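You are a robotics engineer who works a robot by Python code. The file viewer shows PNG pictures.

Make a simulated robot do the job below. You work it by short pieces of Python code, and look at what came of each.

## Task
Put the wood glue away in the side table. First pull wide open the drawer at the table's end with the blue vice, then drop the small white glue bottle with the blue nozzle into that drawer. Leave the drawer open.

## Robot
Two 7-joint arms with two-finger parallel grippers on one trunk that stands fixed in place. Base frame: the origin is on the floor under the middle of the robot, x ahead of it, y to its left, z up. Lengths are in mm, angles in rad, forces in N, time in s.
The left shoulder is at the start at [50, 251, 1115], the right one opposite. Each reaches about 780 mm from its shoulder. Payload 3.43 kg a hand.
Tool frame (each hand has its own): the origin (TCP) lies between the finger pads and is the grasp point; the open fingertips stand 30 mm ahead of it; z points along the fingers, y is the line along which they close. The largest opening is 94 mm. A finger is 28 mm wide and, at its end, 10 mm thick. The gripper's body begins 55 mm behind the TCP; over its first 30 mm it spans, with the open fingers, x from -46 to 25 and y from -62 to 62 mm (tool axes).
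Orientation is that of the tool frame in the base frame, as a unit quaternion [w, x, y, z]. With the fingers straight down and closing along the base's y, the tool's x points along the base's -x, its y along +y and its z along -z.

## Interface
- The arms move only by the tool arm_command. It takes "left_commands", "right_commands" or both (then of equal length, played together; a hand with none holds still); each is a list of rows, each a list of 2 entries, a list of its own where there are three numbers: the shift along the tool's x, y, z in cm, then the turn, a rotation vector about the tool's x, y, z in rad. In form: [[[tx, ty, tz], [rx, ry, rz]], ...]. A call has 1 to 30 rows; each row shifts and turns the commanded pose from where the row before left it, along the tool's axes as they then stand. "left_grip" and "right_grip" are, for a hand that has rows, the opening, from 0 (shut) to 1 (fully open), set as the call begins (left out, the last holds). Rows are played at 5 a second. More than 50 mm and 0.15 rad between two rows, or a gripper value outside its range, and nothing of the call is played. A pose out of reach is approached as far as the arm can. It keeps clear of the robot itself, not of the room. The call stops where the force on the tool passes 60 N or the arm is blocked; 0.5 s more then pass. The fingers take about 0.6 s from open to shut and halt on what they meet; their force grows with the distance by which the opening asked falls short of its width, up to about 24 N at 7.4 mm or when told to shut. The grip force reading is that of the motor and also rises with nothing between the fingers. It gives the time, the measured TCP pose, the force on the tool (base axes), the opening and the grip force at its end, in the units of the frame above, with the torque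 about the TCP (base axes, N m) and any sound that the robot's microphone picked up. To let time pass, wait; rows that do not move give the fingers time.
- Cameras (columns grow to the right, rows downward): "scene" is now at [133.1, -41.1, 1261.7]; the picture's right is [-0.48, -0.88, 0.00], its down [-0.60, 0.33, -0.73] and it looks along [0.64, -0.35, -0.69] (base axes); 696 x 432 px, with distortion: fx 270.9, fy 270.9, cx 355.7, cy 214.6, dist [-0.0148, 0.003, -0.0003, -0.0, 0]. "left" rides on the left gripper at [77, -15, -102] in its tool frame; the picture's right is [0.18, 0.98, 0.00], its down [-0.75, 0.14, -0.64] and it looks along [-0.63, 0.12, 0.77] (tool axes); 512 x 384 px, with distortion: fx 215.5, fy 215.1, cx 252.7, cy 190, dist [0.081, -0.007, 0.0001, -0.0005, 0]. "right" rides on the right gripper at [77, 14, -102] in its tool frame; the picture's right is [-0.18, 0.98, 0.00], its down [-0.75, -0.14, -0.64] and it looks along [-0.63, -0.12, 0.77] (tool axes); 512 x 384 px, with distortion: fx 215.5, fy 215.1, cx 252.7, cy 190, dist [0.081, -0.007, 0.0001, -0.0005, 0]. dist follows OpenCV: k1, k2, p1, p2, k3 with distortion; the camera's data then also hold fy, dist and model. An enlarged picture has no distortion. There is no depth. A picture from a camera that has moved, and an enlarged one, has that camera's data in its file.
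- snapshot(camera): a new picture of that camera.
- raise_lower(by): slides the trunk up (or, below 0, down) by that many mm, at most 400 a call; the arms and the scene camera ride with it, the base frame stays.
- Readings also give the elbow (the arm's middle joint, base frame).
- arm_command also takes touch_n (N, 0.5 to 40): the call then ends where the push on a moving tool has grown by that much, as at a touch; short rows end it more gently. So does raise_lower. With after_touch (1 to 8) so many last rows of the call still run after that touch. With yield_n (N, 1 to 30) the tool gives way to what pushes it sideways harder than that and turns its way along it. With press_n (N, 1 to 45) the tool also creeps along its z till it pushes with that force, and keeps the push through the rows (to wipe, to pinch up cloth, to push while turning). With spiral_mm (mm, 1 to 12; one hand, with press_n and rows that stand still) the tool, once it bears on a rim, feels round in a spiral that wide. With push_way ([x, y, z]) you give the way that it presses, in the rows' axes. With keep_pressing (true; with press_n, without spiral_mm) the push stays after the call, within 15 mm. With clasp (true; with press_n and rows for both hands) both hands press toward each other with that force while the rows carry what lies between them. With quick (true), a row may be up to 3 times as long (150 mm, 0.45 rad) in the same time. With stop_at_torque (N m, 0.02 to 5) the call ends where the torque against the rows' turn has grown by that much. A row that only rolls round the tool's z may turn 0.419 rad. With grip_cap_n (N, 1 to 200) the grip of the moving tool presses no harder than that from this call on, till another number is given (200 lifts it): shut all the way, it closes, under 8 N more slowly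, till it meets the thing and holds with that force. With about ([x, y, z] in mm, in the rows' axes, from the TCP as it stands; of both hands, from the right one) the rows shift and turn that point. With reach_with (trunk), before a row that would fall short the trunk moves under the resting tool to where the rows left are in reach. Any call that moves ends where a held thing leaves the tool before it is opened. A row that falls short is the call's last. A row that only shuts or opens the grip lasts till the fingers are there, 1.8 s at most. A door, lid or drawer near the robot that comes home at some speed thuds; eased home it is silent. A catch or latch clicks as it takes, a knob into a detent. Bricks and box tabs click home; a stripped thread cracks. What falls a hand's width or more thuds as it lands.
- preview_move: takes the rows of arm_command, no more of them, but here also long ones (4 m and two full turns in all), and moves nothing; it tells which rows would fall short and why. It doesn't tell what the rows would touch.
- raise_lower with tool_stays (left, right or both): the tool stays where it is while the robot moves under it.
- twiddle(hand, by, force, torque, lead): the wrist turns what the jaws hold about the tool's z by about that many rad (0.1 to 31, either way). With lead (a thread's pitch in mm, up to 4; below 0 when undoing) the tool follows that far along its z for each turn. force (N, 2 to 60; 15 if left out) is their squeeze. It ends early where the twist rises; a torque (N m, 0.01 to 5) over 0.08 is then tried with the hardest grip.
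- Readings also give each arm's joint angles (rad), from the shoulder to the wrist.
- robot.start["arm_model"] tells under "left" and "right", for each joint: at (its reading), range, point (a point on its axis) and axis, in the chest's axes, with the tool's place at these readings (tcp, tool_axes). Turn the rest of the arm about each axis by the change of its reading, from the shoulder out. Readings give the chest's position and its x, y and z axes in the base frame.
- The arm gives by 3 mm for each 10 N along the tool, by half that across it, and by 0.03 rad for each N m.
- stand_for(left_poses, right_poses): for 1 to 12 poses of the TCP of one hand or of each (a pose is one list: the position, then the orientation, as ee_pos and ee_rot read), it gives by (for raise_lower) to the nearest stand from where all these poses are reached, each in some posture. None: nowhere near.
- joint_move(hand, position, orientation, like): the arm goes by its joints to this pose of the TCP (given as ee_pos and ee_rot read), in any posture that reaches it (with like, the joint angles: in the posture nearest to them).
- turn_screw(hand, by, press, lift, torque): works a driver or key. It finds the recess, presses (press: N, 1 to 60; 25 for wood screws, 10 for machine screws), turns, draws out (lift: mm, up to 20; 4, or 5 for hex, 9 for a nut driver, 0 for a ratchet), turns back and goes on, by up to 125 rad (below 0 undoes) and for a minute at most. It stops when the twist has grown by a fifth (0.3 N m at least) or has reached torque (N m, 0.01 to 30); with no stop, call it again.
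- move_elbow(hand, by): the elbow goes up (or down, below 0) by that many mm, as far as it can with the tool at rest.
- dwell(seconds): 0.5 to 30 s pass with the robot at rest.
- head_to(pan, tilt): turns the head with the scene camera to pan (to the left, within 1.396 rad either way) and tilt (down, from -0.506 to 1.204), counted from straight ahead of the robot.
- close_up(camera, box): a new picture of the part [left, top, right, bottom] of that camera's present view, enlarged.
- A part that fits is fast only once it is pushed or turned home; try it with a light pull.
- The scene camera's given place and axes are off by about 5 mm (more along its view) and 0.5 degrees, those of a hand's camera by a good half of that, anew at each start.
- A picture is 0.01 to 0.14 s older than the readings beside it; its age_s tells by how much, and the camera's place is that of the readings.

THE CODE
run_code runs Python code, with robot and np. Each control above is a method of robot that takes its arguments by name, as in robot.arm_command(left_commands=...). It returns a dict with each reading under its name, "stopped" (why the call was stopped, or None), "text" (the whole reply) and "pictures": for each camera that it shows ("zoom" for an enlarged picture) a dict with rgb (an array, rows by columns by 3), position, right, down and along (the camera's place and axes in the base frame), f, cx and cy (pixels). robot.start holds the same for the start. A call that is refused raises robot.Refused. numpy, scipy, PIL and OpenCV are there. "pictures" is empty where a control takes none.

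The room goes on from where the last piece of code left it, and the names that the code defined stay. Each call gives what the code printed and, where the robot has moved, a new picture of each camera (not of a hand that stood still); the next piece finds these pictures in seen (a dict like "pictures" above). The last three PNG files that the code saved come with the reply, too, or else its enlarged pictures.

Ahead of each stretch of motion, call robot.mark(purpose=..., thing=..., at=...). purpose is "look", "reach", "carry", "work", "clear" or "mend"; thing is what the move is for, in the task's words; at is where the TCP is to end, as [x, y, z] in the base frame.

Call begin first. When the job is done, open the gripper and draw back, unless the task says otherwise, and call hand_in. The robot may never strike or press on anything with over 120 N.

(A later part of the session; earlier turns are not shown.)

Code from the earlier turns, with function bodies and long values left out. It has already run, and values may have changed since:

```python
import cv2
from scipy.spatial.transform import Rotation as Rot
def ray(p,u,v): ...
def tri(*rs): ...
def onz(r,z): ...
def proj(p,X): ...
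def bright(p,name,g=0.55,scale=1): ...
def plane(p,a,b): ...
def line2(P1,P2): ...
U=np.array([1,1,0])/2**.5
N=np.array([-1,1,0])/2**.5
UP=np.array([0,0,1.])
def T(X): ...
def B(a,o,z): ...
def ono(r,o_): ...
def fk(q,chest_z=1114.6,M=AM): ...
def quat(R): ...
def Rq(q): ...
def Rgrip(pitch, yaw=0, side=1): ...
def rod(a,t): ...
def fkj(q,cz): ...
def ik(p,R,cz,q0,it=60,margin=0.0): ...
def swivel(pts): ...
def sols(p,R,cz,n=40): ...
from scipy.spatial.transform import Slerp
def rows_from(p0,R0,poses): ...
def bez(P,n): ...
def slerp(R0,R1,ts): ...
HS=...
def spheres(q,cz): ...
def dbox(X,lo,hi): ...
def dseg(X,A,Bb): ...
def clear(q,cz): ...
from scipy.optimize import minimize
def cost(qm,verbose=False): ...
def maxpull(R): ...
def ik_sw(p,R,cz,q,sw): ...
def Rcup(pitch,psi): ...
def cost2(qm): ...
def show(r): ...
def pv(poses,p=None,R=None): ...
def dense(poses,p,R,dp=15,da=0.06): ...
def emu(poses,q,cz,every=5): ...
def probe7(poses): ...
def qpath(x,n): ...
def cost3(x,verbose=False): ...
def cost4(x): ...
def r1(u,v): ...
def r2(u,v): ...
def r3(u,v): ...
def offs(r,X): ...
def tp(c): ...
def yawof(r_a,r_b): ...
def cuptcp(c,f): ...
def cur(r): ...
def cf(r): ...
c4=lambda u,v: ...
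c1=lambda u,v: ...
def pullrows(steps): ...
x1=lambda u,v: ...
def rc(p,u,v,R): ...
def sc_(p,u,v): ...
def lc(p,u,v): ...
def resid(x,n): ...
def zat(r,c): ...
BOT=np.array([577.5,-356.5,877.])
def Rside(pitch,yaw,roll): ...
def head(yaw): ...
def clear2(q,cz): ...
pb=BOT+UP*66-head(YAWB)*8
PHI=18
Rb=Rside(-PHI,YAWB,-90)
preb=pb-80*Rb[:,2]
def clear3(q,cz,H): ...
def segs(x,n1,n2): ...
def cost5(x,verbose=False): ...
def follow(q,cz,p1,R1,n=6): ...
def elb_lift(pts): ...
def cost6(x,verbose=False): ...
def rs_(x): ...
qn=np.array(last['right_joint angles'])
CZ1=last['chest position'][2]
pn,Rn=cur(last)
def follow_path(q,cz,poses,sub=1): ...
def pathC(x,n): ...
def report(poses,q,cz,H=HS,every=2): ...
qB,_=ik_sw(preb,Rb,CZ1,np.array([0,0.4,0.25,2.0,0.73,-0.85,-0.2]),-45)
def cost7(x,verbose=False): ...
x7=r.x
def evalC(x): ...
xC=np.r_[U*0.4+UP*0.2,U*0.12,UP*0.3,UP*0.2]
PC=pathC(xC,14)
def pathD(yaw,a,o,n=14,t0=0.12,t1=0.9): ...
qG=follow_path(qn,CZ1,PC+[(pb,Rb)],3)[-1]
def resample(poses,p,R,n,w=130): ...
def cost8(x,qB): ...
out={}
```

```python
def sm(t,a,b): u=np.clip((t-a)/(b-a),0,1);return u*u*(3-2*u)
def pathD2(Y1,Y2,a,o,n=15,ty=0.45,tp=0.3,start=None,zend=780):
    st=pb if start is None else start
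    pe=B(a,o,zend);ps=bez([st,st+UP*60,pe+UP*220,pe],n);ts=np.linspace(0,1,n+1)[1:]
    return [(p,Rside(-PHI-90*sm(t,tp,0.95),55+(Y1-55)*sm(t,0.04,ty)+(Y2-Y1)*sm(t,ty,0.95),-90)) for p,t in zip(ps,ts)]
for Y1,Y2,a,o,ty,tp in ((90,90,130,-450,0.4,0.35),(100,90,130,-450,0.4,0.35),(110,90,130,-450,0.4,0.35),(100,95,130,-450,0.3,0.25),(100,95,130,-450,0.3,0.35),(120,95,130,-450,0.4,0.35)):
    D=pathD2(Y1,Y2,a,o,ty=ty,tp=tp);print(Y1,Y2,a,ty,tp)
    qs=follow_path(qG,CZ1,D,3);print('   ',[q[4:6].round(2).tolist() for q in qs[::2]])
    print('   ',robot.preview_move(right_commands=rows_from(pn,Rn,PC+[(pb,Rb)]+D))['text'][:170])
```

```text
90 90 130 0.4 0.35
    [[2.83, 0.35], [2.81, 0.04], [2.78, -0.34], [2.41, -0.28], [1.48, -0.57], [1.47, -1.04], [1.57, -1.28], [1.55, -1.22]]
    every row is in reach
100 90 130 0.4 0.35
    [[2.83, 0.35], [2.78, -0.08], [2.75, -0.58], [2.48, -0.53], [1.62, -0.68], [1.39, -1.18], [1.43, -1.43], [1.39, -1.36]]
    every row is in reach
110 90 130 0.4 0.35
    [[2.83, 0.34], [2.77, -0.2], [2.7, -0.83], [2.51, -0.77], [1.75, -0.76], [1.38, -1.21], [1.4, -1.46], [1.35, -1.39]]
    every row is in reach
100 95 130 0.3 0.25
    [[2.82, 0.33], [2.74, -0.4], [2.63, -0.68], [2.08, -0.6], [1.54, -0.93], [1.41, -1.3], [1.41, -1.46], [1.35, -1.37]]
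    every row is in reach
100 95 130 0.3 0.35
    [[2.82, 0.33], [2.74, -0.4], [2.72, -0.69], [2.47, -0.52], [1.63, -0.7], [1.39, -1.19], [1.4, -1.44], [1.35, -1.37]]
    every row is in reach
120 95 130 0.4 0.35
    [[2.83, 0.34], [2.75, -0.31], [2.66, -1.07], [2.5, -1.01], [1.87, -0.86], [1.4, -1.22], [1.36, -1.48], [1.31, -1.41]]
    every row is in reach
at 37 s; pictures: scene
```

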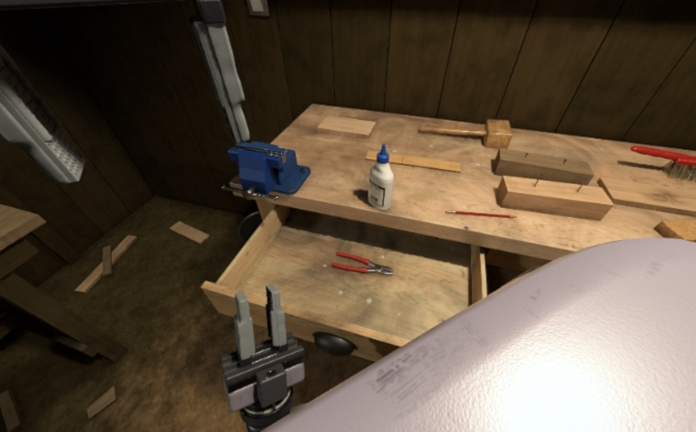

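```python
xC=np.r_[U*0.3+UP*0.55,U*0.1+UP*0.1,UP*0.3+N*0.3,UP*0.2]
P=resample(pathC(xC,40),pn,Rn,19)
report(P+[(pb,Rb)],qn,CZ1)
qs=follow_path(qn,CZ1,P,3);ks=[clear3(q,CZ1,HS)[0] for q in qs];mn={k:round(min(c[k] for c in ks)) for k in ks[0]};print(mn)
rowsC=rows_from(pn,Rn,P);mr=max(np.linalg.norm(v[1]) for v in rowsC);print(mr)
t=robot.preview_move(right_commands=rows_from(pn,Rn,P+[(pb,Rb)]+pathD2(92,90,130,-450,n=10,ty=0.4,tp=0.35)))['text'];print(t)
if t.startswith('every') and mr<0.15 and mn['front']>35 and mn['bottle']>25:
    last=robot.arm_command(right_commands=rowsC,right_grip=1.0);show(last)
    W1=robot.close_up(camera='scene',box=[320,130,480,230])['pictures']['zoom'];bright(W1,'a.png',0.7,1.5)
    W2=robot.snapshot(camera='right')['pictures']['right'];bright(W2,'b.png',0.6,2)
```

```text
1 [ 223.  -264.6 1031. ] [ 31. -54.  78.] [ 0.26  0.12 -1.27  1.55  0.96  1.57 -1.09] [ -96. -283.  918.] {'table': 306, 'front': 64, 'bottle': 304, 'left': 159, 'trunk': 36}
3 [ 210.1 -307.4 1035.4] [ 50. -55.  67.] [ 0.23  0.33 -1.23  1.81  1.14  1.35 -1.14] [-147. -321.  926.] {'table': 270, 'front': 60, 'bottle': 259, 'left': 162, 'trunk': 47}
5 [ 192.6 -351.7 1034.9] [ 63. -54.  56.] [ 0.21  0.54 -1.16  1.99  1.33  1.2  -1.16] [-194. -355.  947.] {'table': 240, 'front': 58, 'bottle': 212, 'left': 177, 'trunk': 67}
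7 [ 172.5 -396.4 1030.9] [ 72. -53.  44.] [ 0.21  0.75 -1.09  2.11  1.52  1.09 -1.14] [-236. -386.  980.] {'table': 220, 'front': 55, 'bottle': 165, 'left': 201, 'trunk': 98}
9 [ 151.  -441.  1023.9] [ 78. -53.  33.] [ 0.21  0.94 -1.03  2.16  1.68  1.   -1.07] [-271. -411. 1022.] {'table': 182, 'front': 60, 'bottle': 120, 'left': 233, 'trunk': 128}
11 [ 129.2 -485.4 1014.4] [ 82. -53.  22.] [ 0.22  1.12 -0.99  2.16  1.8   0.91 -0.97] [-297. -427. 1066.] {'table': 147, 'front': 80, 'bottle': 80, 'left': 262, 'trunk': 169}
13 [ 108.  -529.4 1002.5] [ 84. -53.   9.] [ 0.24  1.27 -0.96  2.12  1.9   0.8  -0.86] [-314. -436. 1106.] {'table': 115, 'front': 107, 'bottle': 50, 'left': 295, 'trunk': 213}
15 [  90.1 -572.7  987.8] [ 84. -54.  -5.] [ 0.28  1.36 -0.94  2.05  2.01  0.63 -0.82] [-323. -440. 1134.] {'table': 90, 'front': 137, 'bottle': 36, 'left': 329, 'trunk': 256}
17 [  84.6 -607.3  971.4] [ 80. -54. -25.] [ 0.4   1.39 -0.97  1.99  2.42  0.45 -1.11] [-320. -445. 1145.] {'table': 70, 'front': 163, 'bottle': 36, 'left': 352, 'trunk': 286}
19 [ 149.7 -655.8  943. ] [ 78. -55. -31.] [ 0.67  1.12 -1.1   1.68  2.81  0.34 -1.54] [-257. -466. 1096.] {'table': 22, 'front': 197, 'bottle': 3, 'left': 355, 'trunk': 305}
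{'table': 66, 'front': 55, 'lift': 55, 'bottle': 34, 'left': 159, 'trunk': 26}
0.11160268805693695
every row is in reach
t 41.6 stopped None TCP [  87.  -612.1  970.9] F(T) [ 0.4  0.1 -0.2] w 94.0 ff 0.0 
 q [0.45, 1.386, -0.979, 1.99, 2.635, 0.429, -1.302] elbowT [-316.8 -447.5 1144.9] chest [-0.9, -0.8, 1204.4]
at 42 s; pictures: scene, right, a.png, b.png
```

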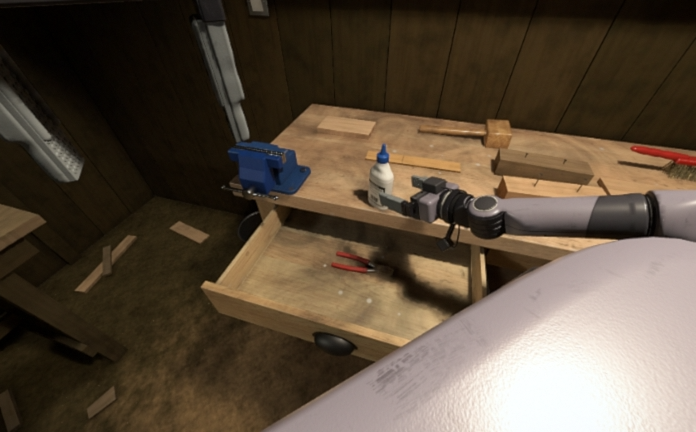

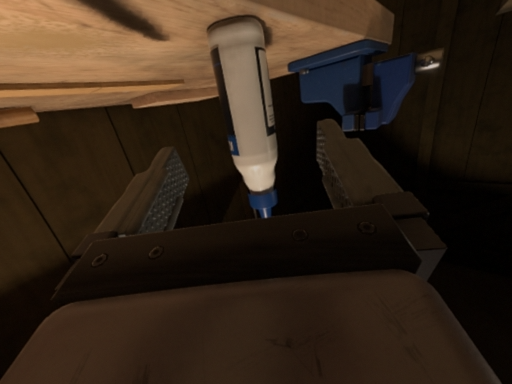

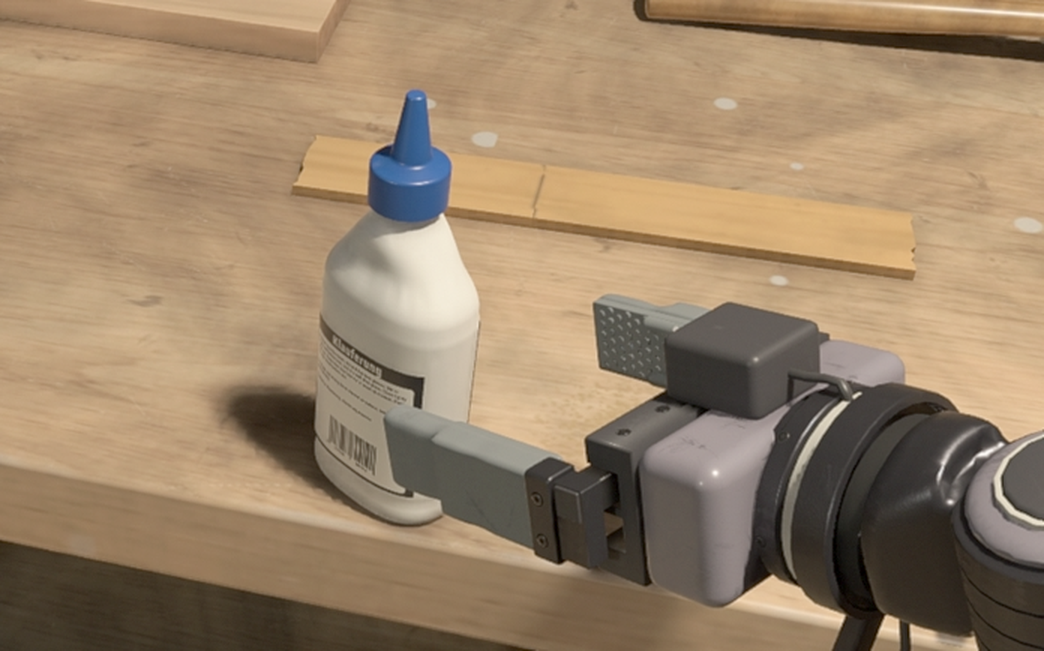

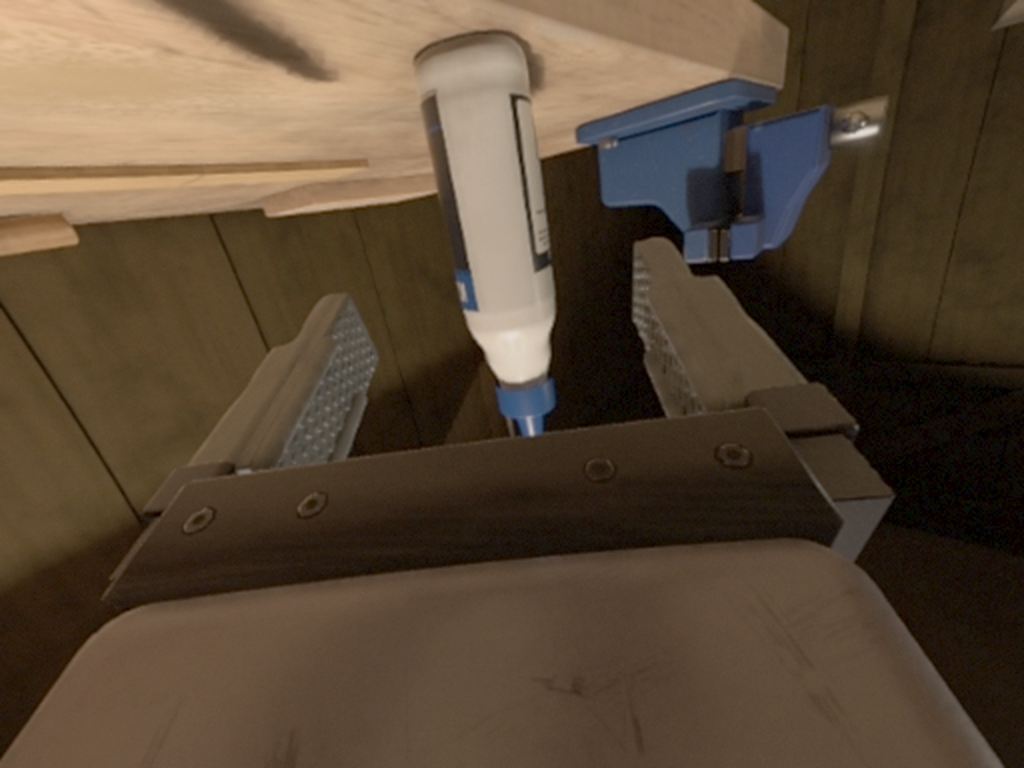

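```python
pc,Rc=cur(last)
lat=[]
for (a,b) in (((421,100),(532,90)),((466,315),(555,305)),((497,402),(555,393))):
    ds=[rc(W2,u/2,v/2,Rc) for u,v in (a,b)];o=ds[0][0];d=ds[0][1]+ds[1][1];h=head(55)
    X=o+d*((BOT-o)@h)/(d@h);lat.append((X-BOT)@Rb[:,1]);print(X.round(1),round(lat[-1],1))
off=float(np.clip(np.mean(lat),-4,4))*0.6
pb2=pb+Rb[:,1]*off
poses=[(pc+(pb2-pc)*t,R) for t,R in zip((0.08,0.22,0.42,0.62,0.8,0.93,1),slerp(Rc,Rb,np.linspace(0,1,8)[1:]))]
if abs(np.mean(lat))<6:
    last=robot.arm_command(right_commands=rows_from(pc,Rc,poses));show(last);print(Rb.T@(np.array(last['right_ee_pos'])-pb2))
    if last['stopped'] is None:
        last=robot.arm_command(right_commands=[[[0,0,0],[0,0,0]]],right_grip=0.0,grip_cap_n=17);show(last)
        W1=robot.close_up(camera='scene',box=[320,130,480,230])['pictures']['zoom'];bright(W1,'a.png',0.7,1.5)
```

```text
[ 577.4 -356.2  890.2] 0.3
[ 577.6 -357.2  976.7] -0.7
[ 577.6 -356.9 1023.8] -0.4
t 43.5 stopped None TCP [ 150.4 -655.3  942.7] F(T) [ 0.1 -0.  -0.7] w 94.0 ff 0.1 
 q [0.756, 1.14, -1.208, 1.684, 2.777, 0.354, -1.457] elbowT [-254.5 -470.2 1107.3] chest [-0.2, 0.8, 1204.2]
[0.214 1.017 0.313]
t 45.8 stopped None TCP [ 148.4 -655.1  942.9] F(T) [-0.4  0.4  0.1] w 45.2 ff 14.2 
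 q [0.752, 1.138, -1.204, 1.681, 2.77, 0.354, -1.454] elbowT [-256.9 -472.3 1108.5] chest [-0.3, 0.8, 1204.3]
at 46 s; pictures: scene, right, a.png
```

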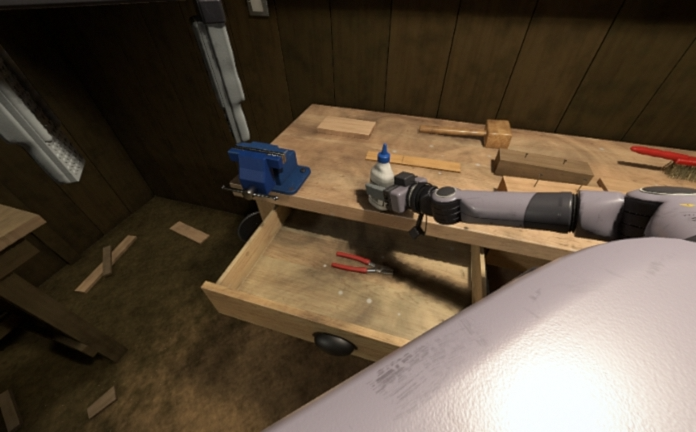

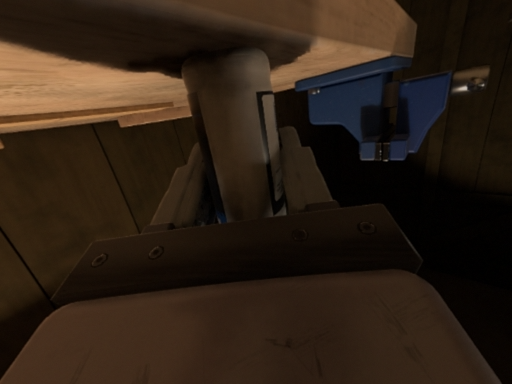

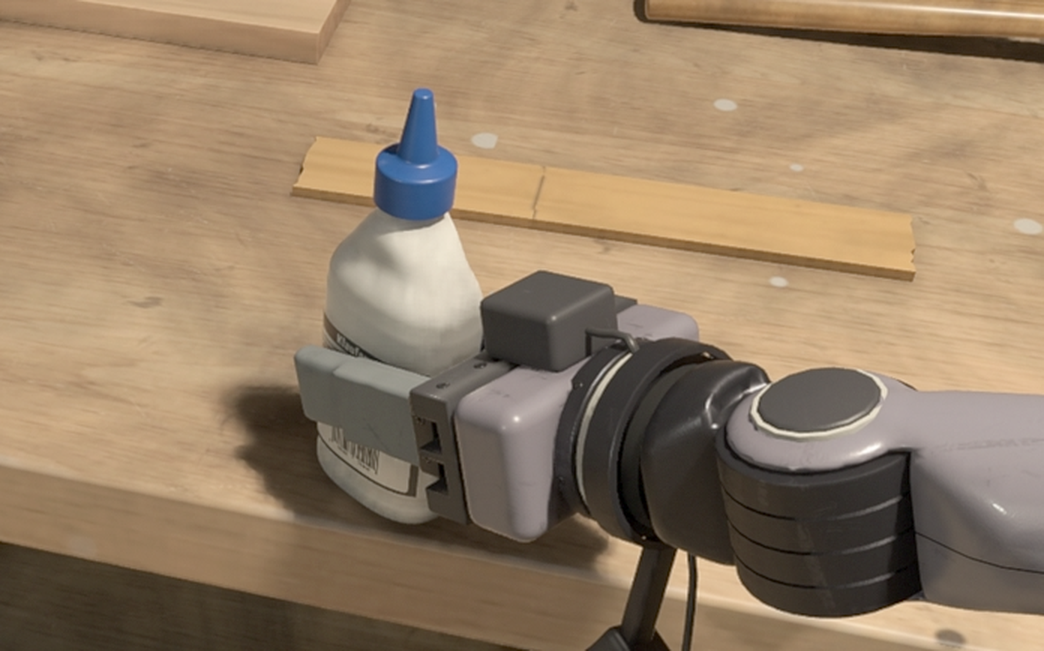

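```python
pc,Rc=cur(last);qG=np.array(last['right_joint angles'])
D=resample(pathD2(93,90,115,-447,n=60,ty=0.42,tp=0.34,start=pb2,zend=779),pb2,Rb,27)
rowsD=rows_from(pb2,Rb,D);mr=max(np.linalg.norm(v[1]) for v in rowsD);print(mr)
# bottle surface points in the tool frame
bp=[]
for z,A_,B_ in ((0,32,21),(95,34,23),(133,15,15),(150,15,15),(176,4,4)):
    for an in np.linspace(0,2*np.pi,12,endpoint=False):
        bp.append(Rb.T@(BOT+UP*z+head(55)*A_*np.cos(an)+Rb[:,1]*B_*np.sin(an)-pb2))
bp=np.array(bp);qs=follow_path(qG,CZ1,D,3);okk=True
for i,((p,R),q) in enumerate(zip(D,qs)):
    X=p+bp@R.T;k=clear3(q,CZ1,HS)[0]
    bt=min(dbox(x,(-1500,-1300,826),(600,-627,877)) for x in X);bf=min(dbox(x,(-138,-355,708),(478,-335,828)) for x in X)
    if i%2==0: print(i,T(p),q.round(2),'bottle-table',round(bt),'front',round(bf),'low',round(X[:,2].min()),{a:round(k[a]) for a in ('table','front','left')})
    if i>3 and (bt<15 or bf<20 or k['table']<15 or k['front']<12): okk=False
t=robot.preview_move(right_commands=rowsD)['text'];print(t,okk)
if t.startswith('every') and mr<0.15 and okk:
    robot.mark(purpose='carry',thing='small white glue bottle, into the open drawer',at=[float(v) for v in B(115,-447,766).round()])
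    last=robot.arm_command(right_commands=rowsD);show(last);print(last['right_moment'])
    W1=robot.close_up(camera='scene',box=[270,210,470,335])['pictures']['zoom'];bright(W1,'a.png',0.7,1.5)
```

```text
0.1196596933400263
0 [ 149.4 -654.8  950.4] [ 0.77  1.15 -1.21  1.7   2.79  0.36 -1.46] bottle-table 7 front 285 low 884 {'table': 26, 'front': 198, 'left': 354}
2 [ 147.  -640.   967.3] [ 0.78  1.22 -1.19  1.72  2.77  0.14 -1.47] bottle-table 24 front 275 low 901 {'table': 34, 'front': 207, 'left': 358}
4 [ 143.7 -620.3  974.3] [ 0.69  1.24 -1.06  1.66  2.72 -0.18 -1.5 ] bottle-table 31 front 259 low 908 {'table': 35, 'front': 216, 'left': 356}
6 [ 139.4 -594.4  975.8] [ 0.68  1.24 -1.02  1.63  2.72 -0.42 -1.57] bottle-table 35 front 233 low 910 {'table': 38, 'front': 215, 'left': 350}
8 [ 134.6 -565.   970.6] [ 0.88  1.31 -1.26  1.76  2.42 -0.38 -1.23] bottle-table 49 front 204 low 899 {'table': 63, 'front': 190, 'left': 330}
10 [ 130.7 -541.9  961.7] [ 1.17  1.32 -1.52  1.87  1.84 -0.44 -0.59] bottle-table 67 front 180 low 886 {'table': 62, 'front': 164, 'left': 310}
12 [ 127.5 -522.3  950.2] [ 1.27  1.27 -1.58  1.94  1.5  -0.67 -0.2 ] bottle-table 84 front 159 low 873 {'table': 61, 'front': 140, 'left': 295}
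14 [ 124.6 -504.8  936.1] [ 1.33  1.17 -1.61  1.95  1.39 -0.93 -0.01] bottle-table 100 front 140 low 862 {'table': 65, 'front': 116, 'left': 269}
16 [ 121.9 -488.9  918.8] [ 1.37  1.04 -1.66  1.92  1.36 -1.15  0.1 ] bottle-table 116 front 122 low 851 {'table': 73, 'front': 92, 'left': 242}
18 [ 119.6 -474.5  897.4] [ 1.37  0.9  -1.71  1.84  1.37 -1.31  0.18] bottle-table 131 front 105 low 839 {'table': 84, 'front': 67, 'left': 227}
20 [ 117.5 -462.1  870.7] [ 1.35  0.76 -1.76  1.73  1.39 -1.42  0.22] bottle-table 142 front 90 low 822 {'table': 92, 'front': 44, 'left': 230}
22 [ 116.  -452.7  838.1] [ 1.3   0.66 -1.81  1.61  1.39 -1.46  0.23] bottle-table 151 front 75 low 796 {'table': 100, 'front': 30, 'left': 249}
24 [ 115.1 -447.8  801.4] [ 1.23  0.6  -1.84  1.52  1.36 -1.42  0.22] bottle-table 160 front 70 low 759 {'table': 102, 'front': 19, 'left': 272}
26 [ 115. -447.  779.] [ 1.19  0.57 -1.85  1.46  1.34 -1.38  0.2 ] bottle-table 165 front 69 low 737 {'table': 103, 'front': 18, 'left': 274}
every row is in reach True
t 51.5 stopped None TCP [ 112.6 -444.1  777.3] F(T) [-0.4  0.8 -2.7] w 45.2 ff 13.8 
 q [1.018, 0.592, -1.588, 1.461, 1.187, -1.524, 0.159] elbowT [ -92.6 -474.5 1068.3] chest [-0.1, 0.7, 1204.0]
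[0.03, 0.02, 0.02]
at 52 s; pictures: scene, right, a.png
```

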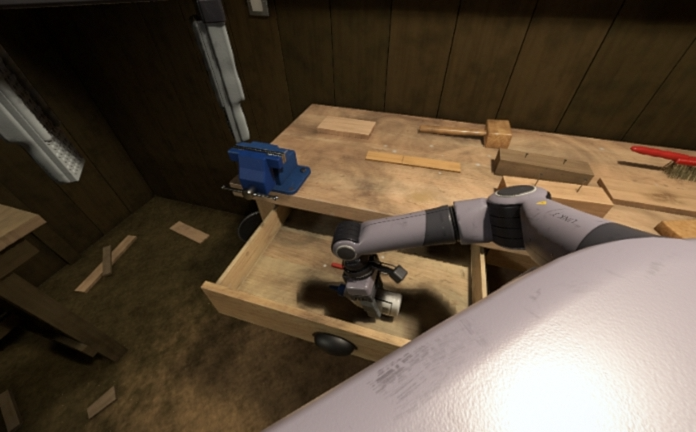

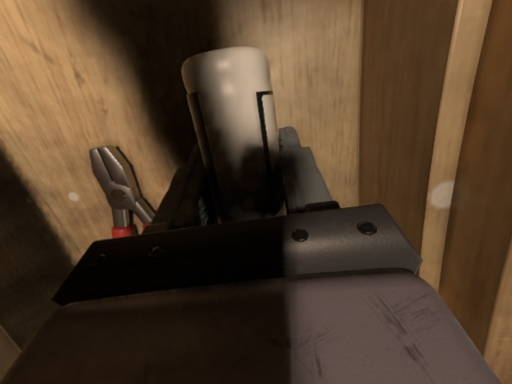

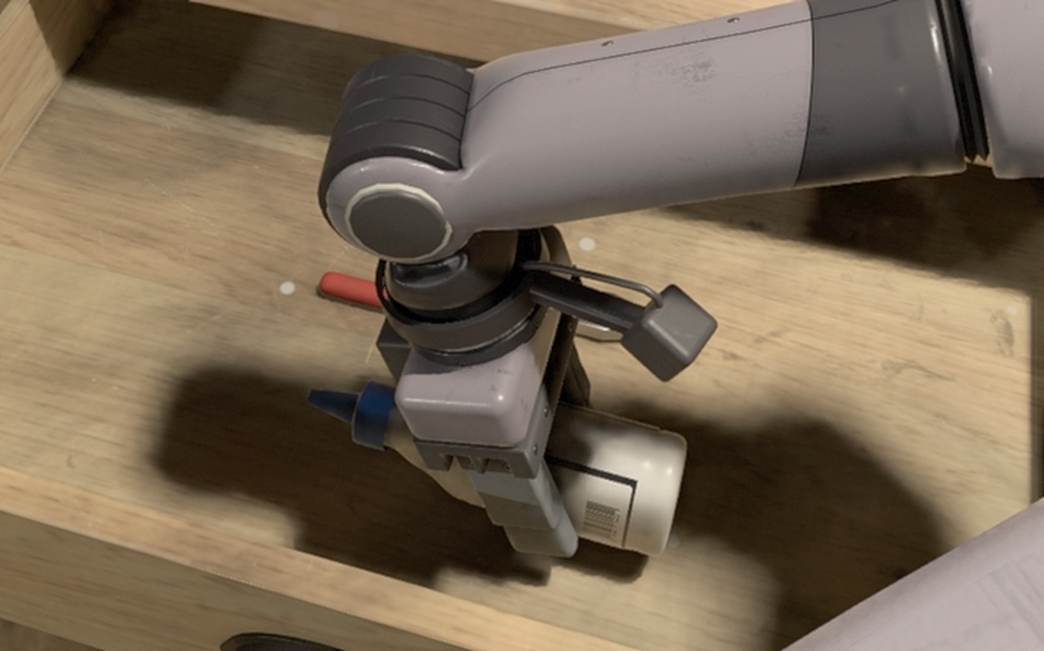

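```python
Rp=D[-1][1];dn=Rp.T@(-UP)
last=robot.arm_command(right_commands=[[list(map(float,dn*s/10)),[0,0,0]] for s in (3,3,2.5,2,2,2,2,2)],touch_n=2.5);show(last)
if last['right_ee_pos'][2]<772:
    robot.mark(purpose='clear',thing='small white glue bottle, laid in the drawer',at=[float(v) for v in B(90,-445,990).round()])
    last=robot.arm_command(right_commands=[[[0,0,0],[0,0,0]]],right_grip=1.0);show(last)
    W1=robot.close_up(camera='scene',box=[270,210,470,335])['pictures']['zoom'];bright(W1,'a.png',0.7,1.5)
```

```text
t 54.0 stopped stopped in row 8 (right hand): the force on the tool changed by as much as was asked; the commanded pose now lies on the row's line, as far along as the tool got TCP [ 112.9 -445.1  762.6] F(T) [ 0.7  0.3 -3.1] w 45.2 ff 14.3 
 q [0.99, 0.569, -1.595, 1.412, 1.168, -1.492, 0.143] elbowT [ -91.  -471.4 1061.4] chest [-0.2, 0.8, 1204.0]
t 55.1 stopped None TCP [ 112.9 -445.3  762.5] F(T) [ 0.2 -0.5 -0.9] w 93.6 ff 0.1 
 q [0.99, 0.567, -1.593, 1.41, 1.168, -1.492, 0.141] elbowT [ -86.3 -469.4 1062.1] chest [-0.3, 0.8, 1204.0]
at 55 s; pictures: scene, right, a.png
```

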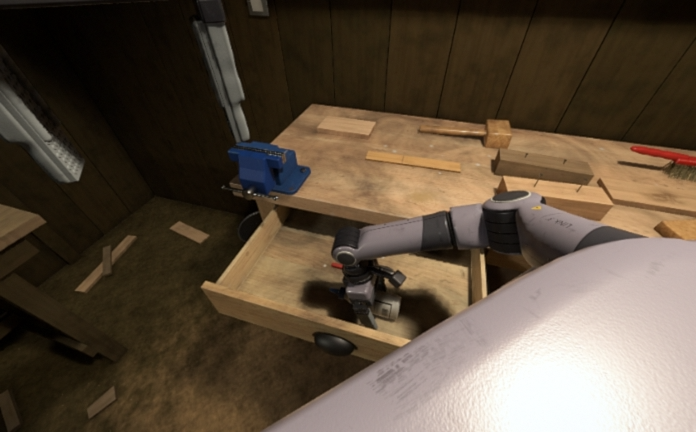

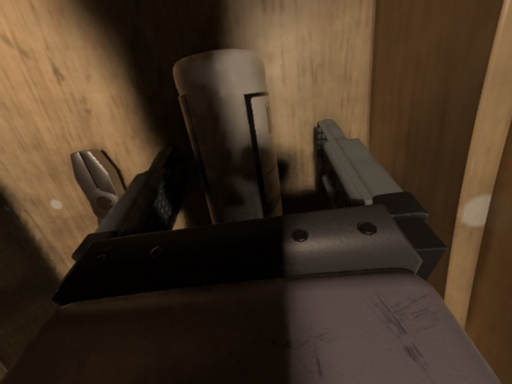

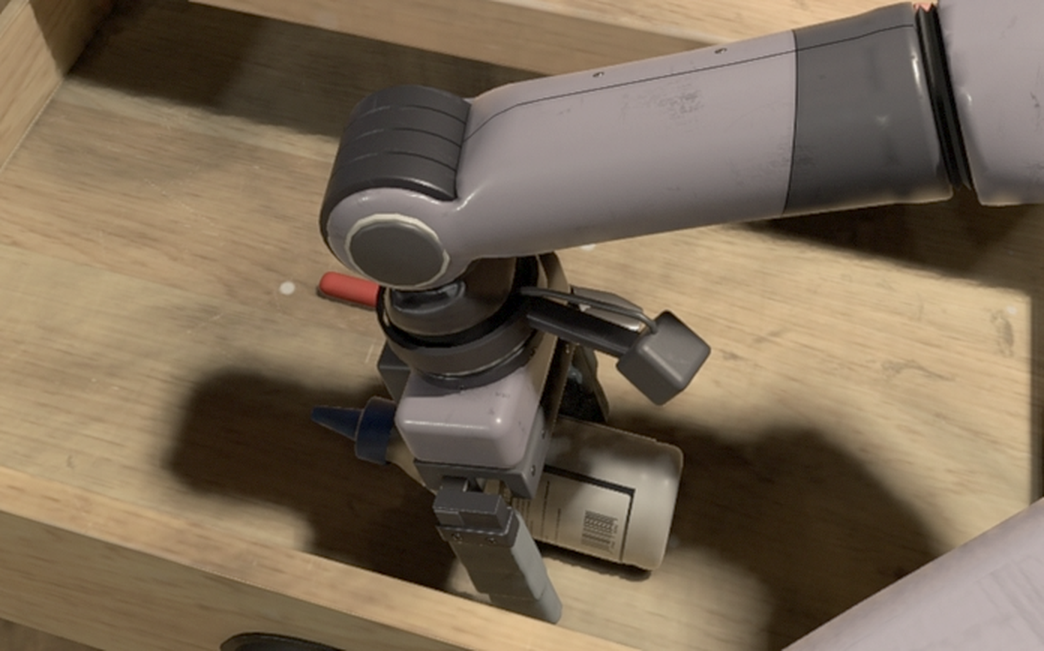

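```python
pc,Rc=cur(last)
pe=B(90,-445,970);Re=Rside(-88,90,-90)
ts=np.array([0.02,0.05,0.09,0.14,0.2,0.28,0.38,0.5,0.63,0.76,0.87,0.95,1.0])
P=[(np.r_[(pc+(pe-pc)*sm(t,0.25,1))[:2],pc[2]+(pe[2]-pc[2])*t],R) for t,R in zip(ts,slerp(Rp,Re,sm(ts,0.25,1)))]
rows=rows_from(pc,Rp,P);t=robot.preview_move(right_commands=rows)['text'];print(t)
if t.startswith('every'):
    last=robot.arm_command(right_commands=rows);show(last)
    F1=robot.close_up(camera='scene',box=[190,170,520,376])['pictures']['zoom'];bright(F1,'a.png',0.7,1.5)
    F2=robot.close_up(camera='left',box=[40,0,300,195])['pictures']['zoom'];bright(F2,'b.png',0.7,2)
```

```text
every row is in reach
t 58.2 stopped None TCP [  91.1 -445.4  968.5] F(T) [-0.4  0.8  0.6] w 93.6 ff 0.1 
 q [1.213, 1.016, -1.314, 2.086, 1.381, -1.588, 0.262] elbowT [-198.3 -502.5 1148.1] chest [-0.4, 0.8, 1204.0]
at 58 s; pictures: scene, right, a.png, b.png
```

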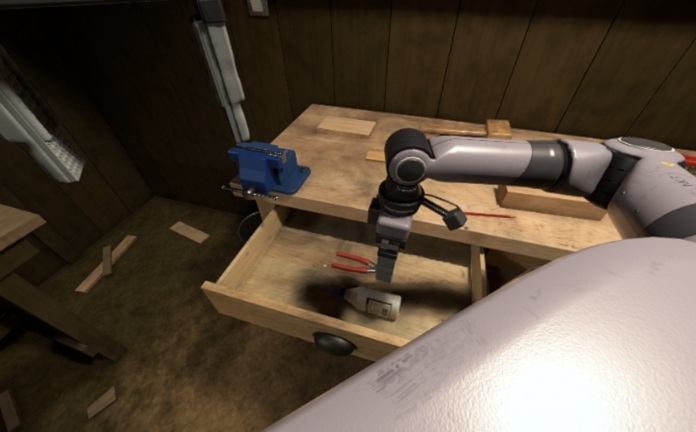

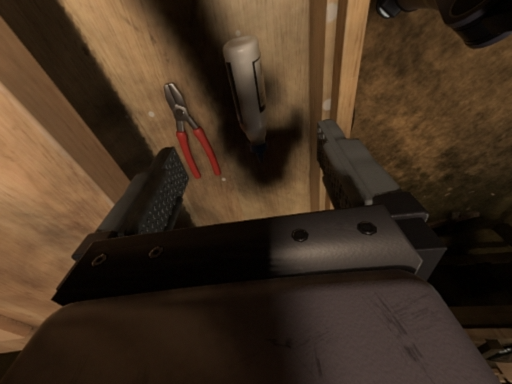

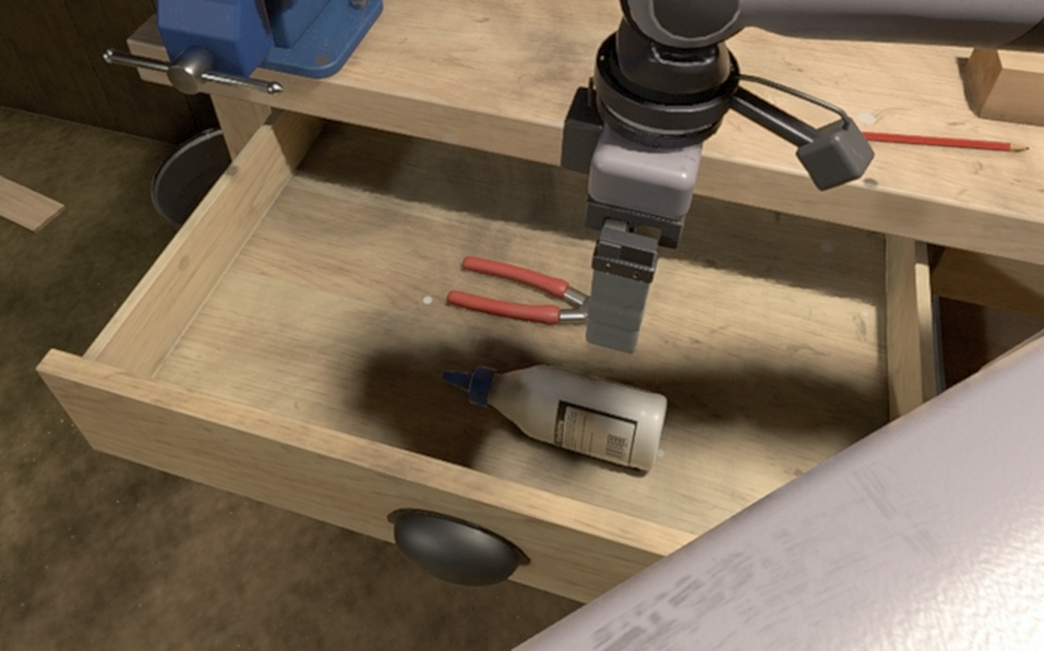

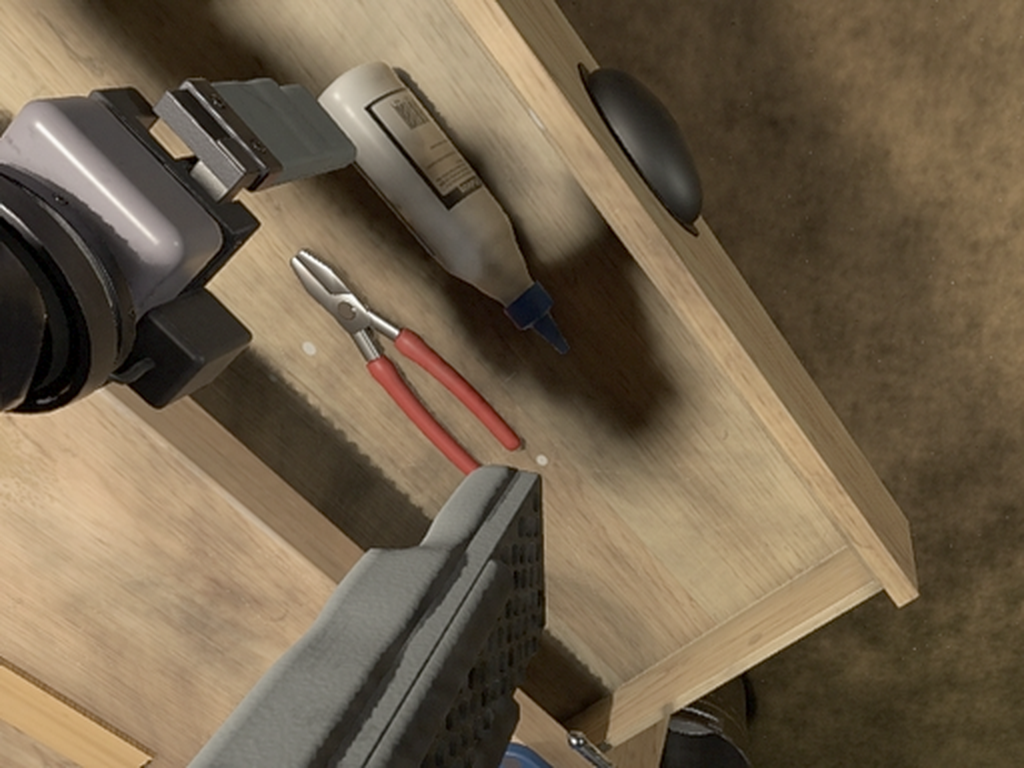

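```python
G0=robot.close_up(camera='right',box=[160,20,340,170])['pictures']['zoom']
r=robot.dwell(seconds=1.5);show(r)
G1=robot.close_up(camera='right',box=[160,20,340,170])['pictures']['zoom']
print(np.abs(cv2.blur(G0['rgb'],(5,5)).astype(int)-cv2.blur(G1['rgb'],(5,5))).max())
bright({'rgb':np.hstack([G0['rgb'],G1['rgb']])},'a.png',0.5)
print('handle ear',T(tri(sc_(F1,388/1.5,519/1.5),lc(F2,697/2,235/2))[0]),T(onz(lc(F2,697/2,235/2),751)))
```

```text
t 59.7 stopped None TCP [  91.5 -445.2  968.2] F(T) [-0.1 -0.3 -0.7] w 93.6 ff 0.1 
 q [1.213, 1.012, -1.316, 2.084, 1.381, -1.59, 0.262] elbowT [-198.1 -501.8 1146.3] chest [-0.3, 0.8, 1204.0]
25
handle ear [ 218.2 -323.9  783.4] [ 221.3 -329.7  751. ]
at 60 s; pictures: scene, a.png
```

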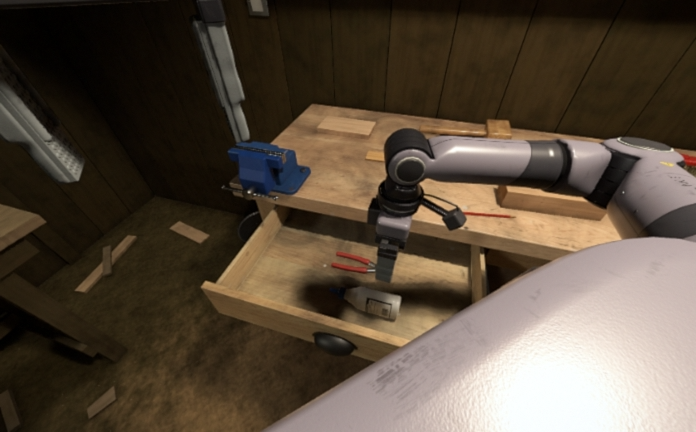

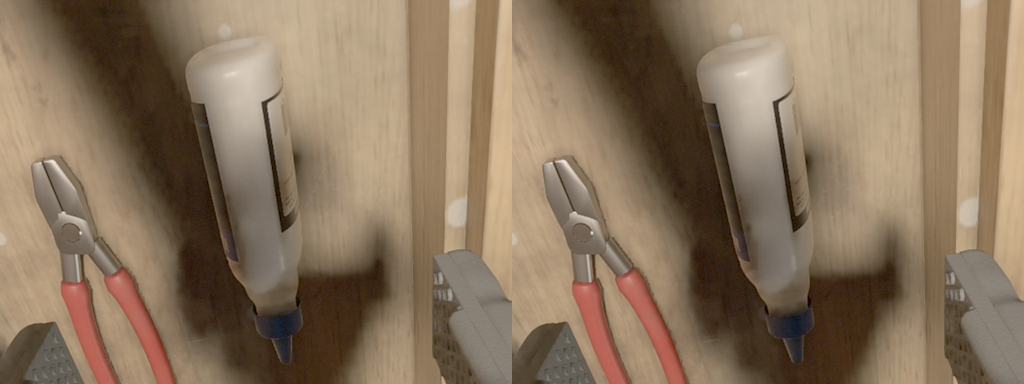

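Request:
hand_in()

```text
Handed in.
```

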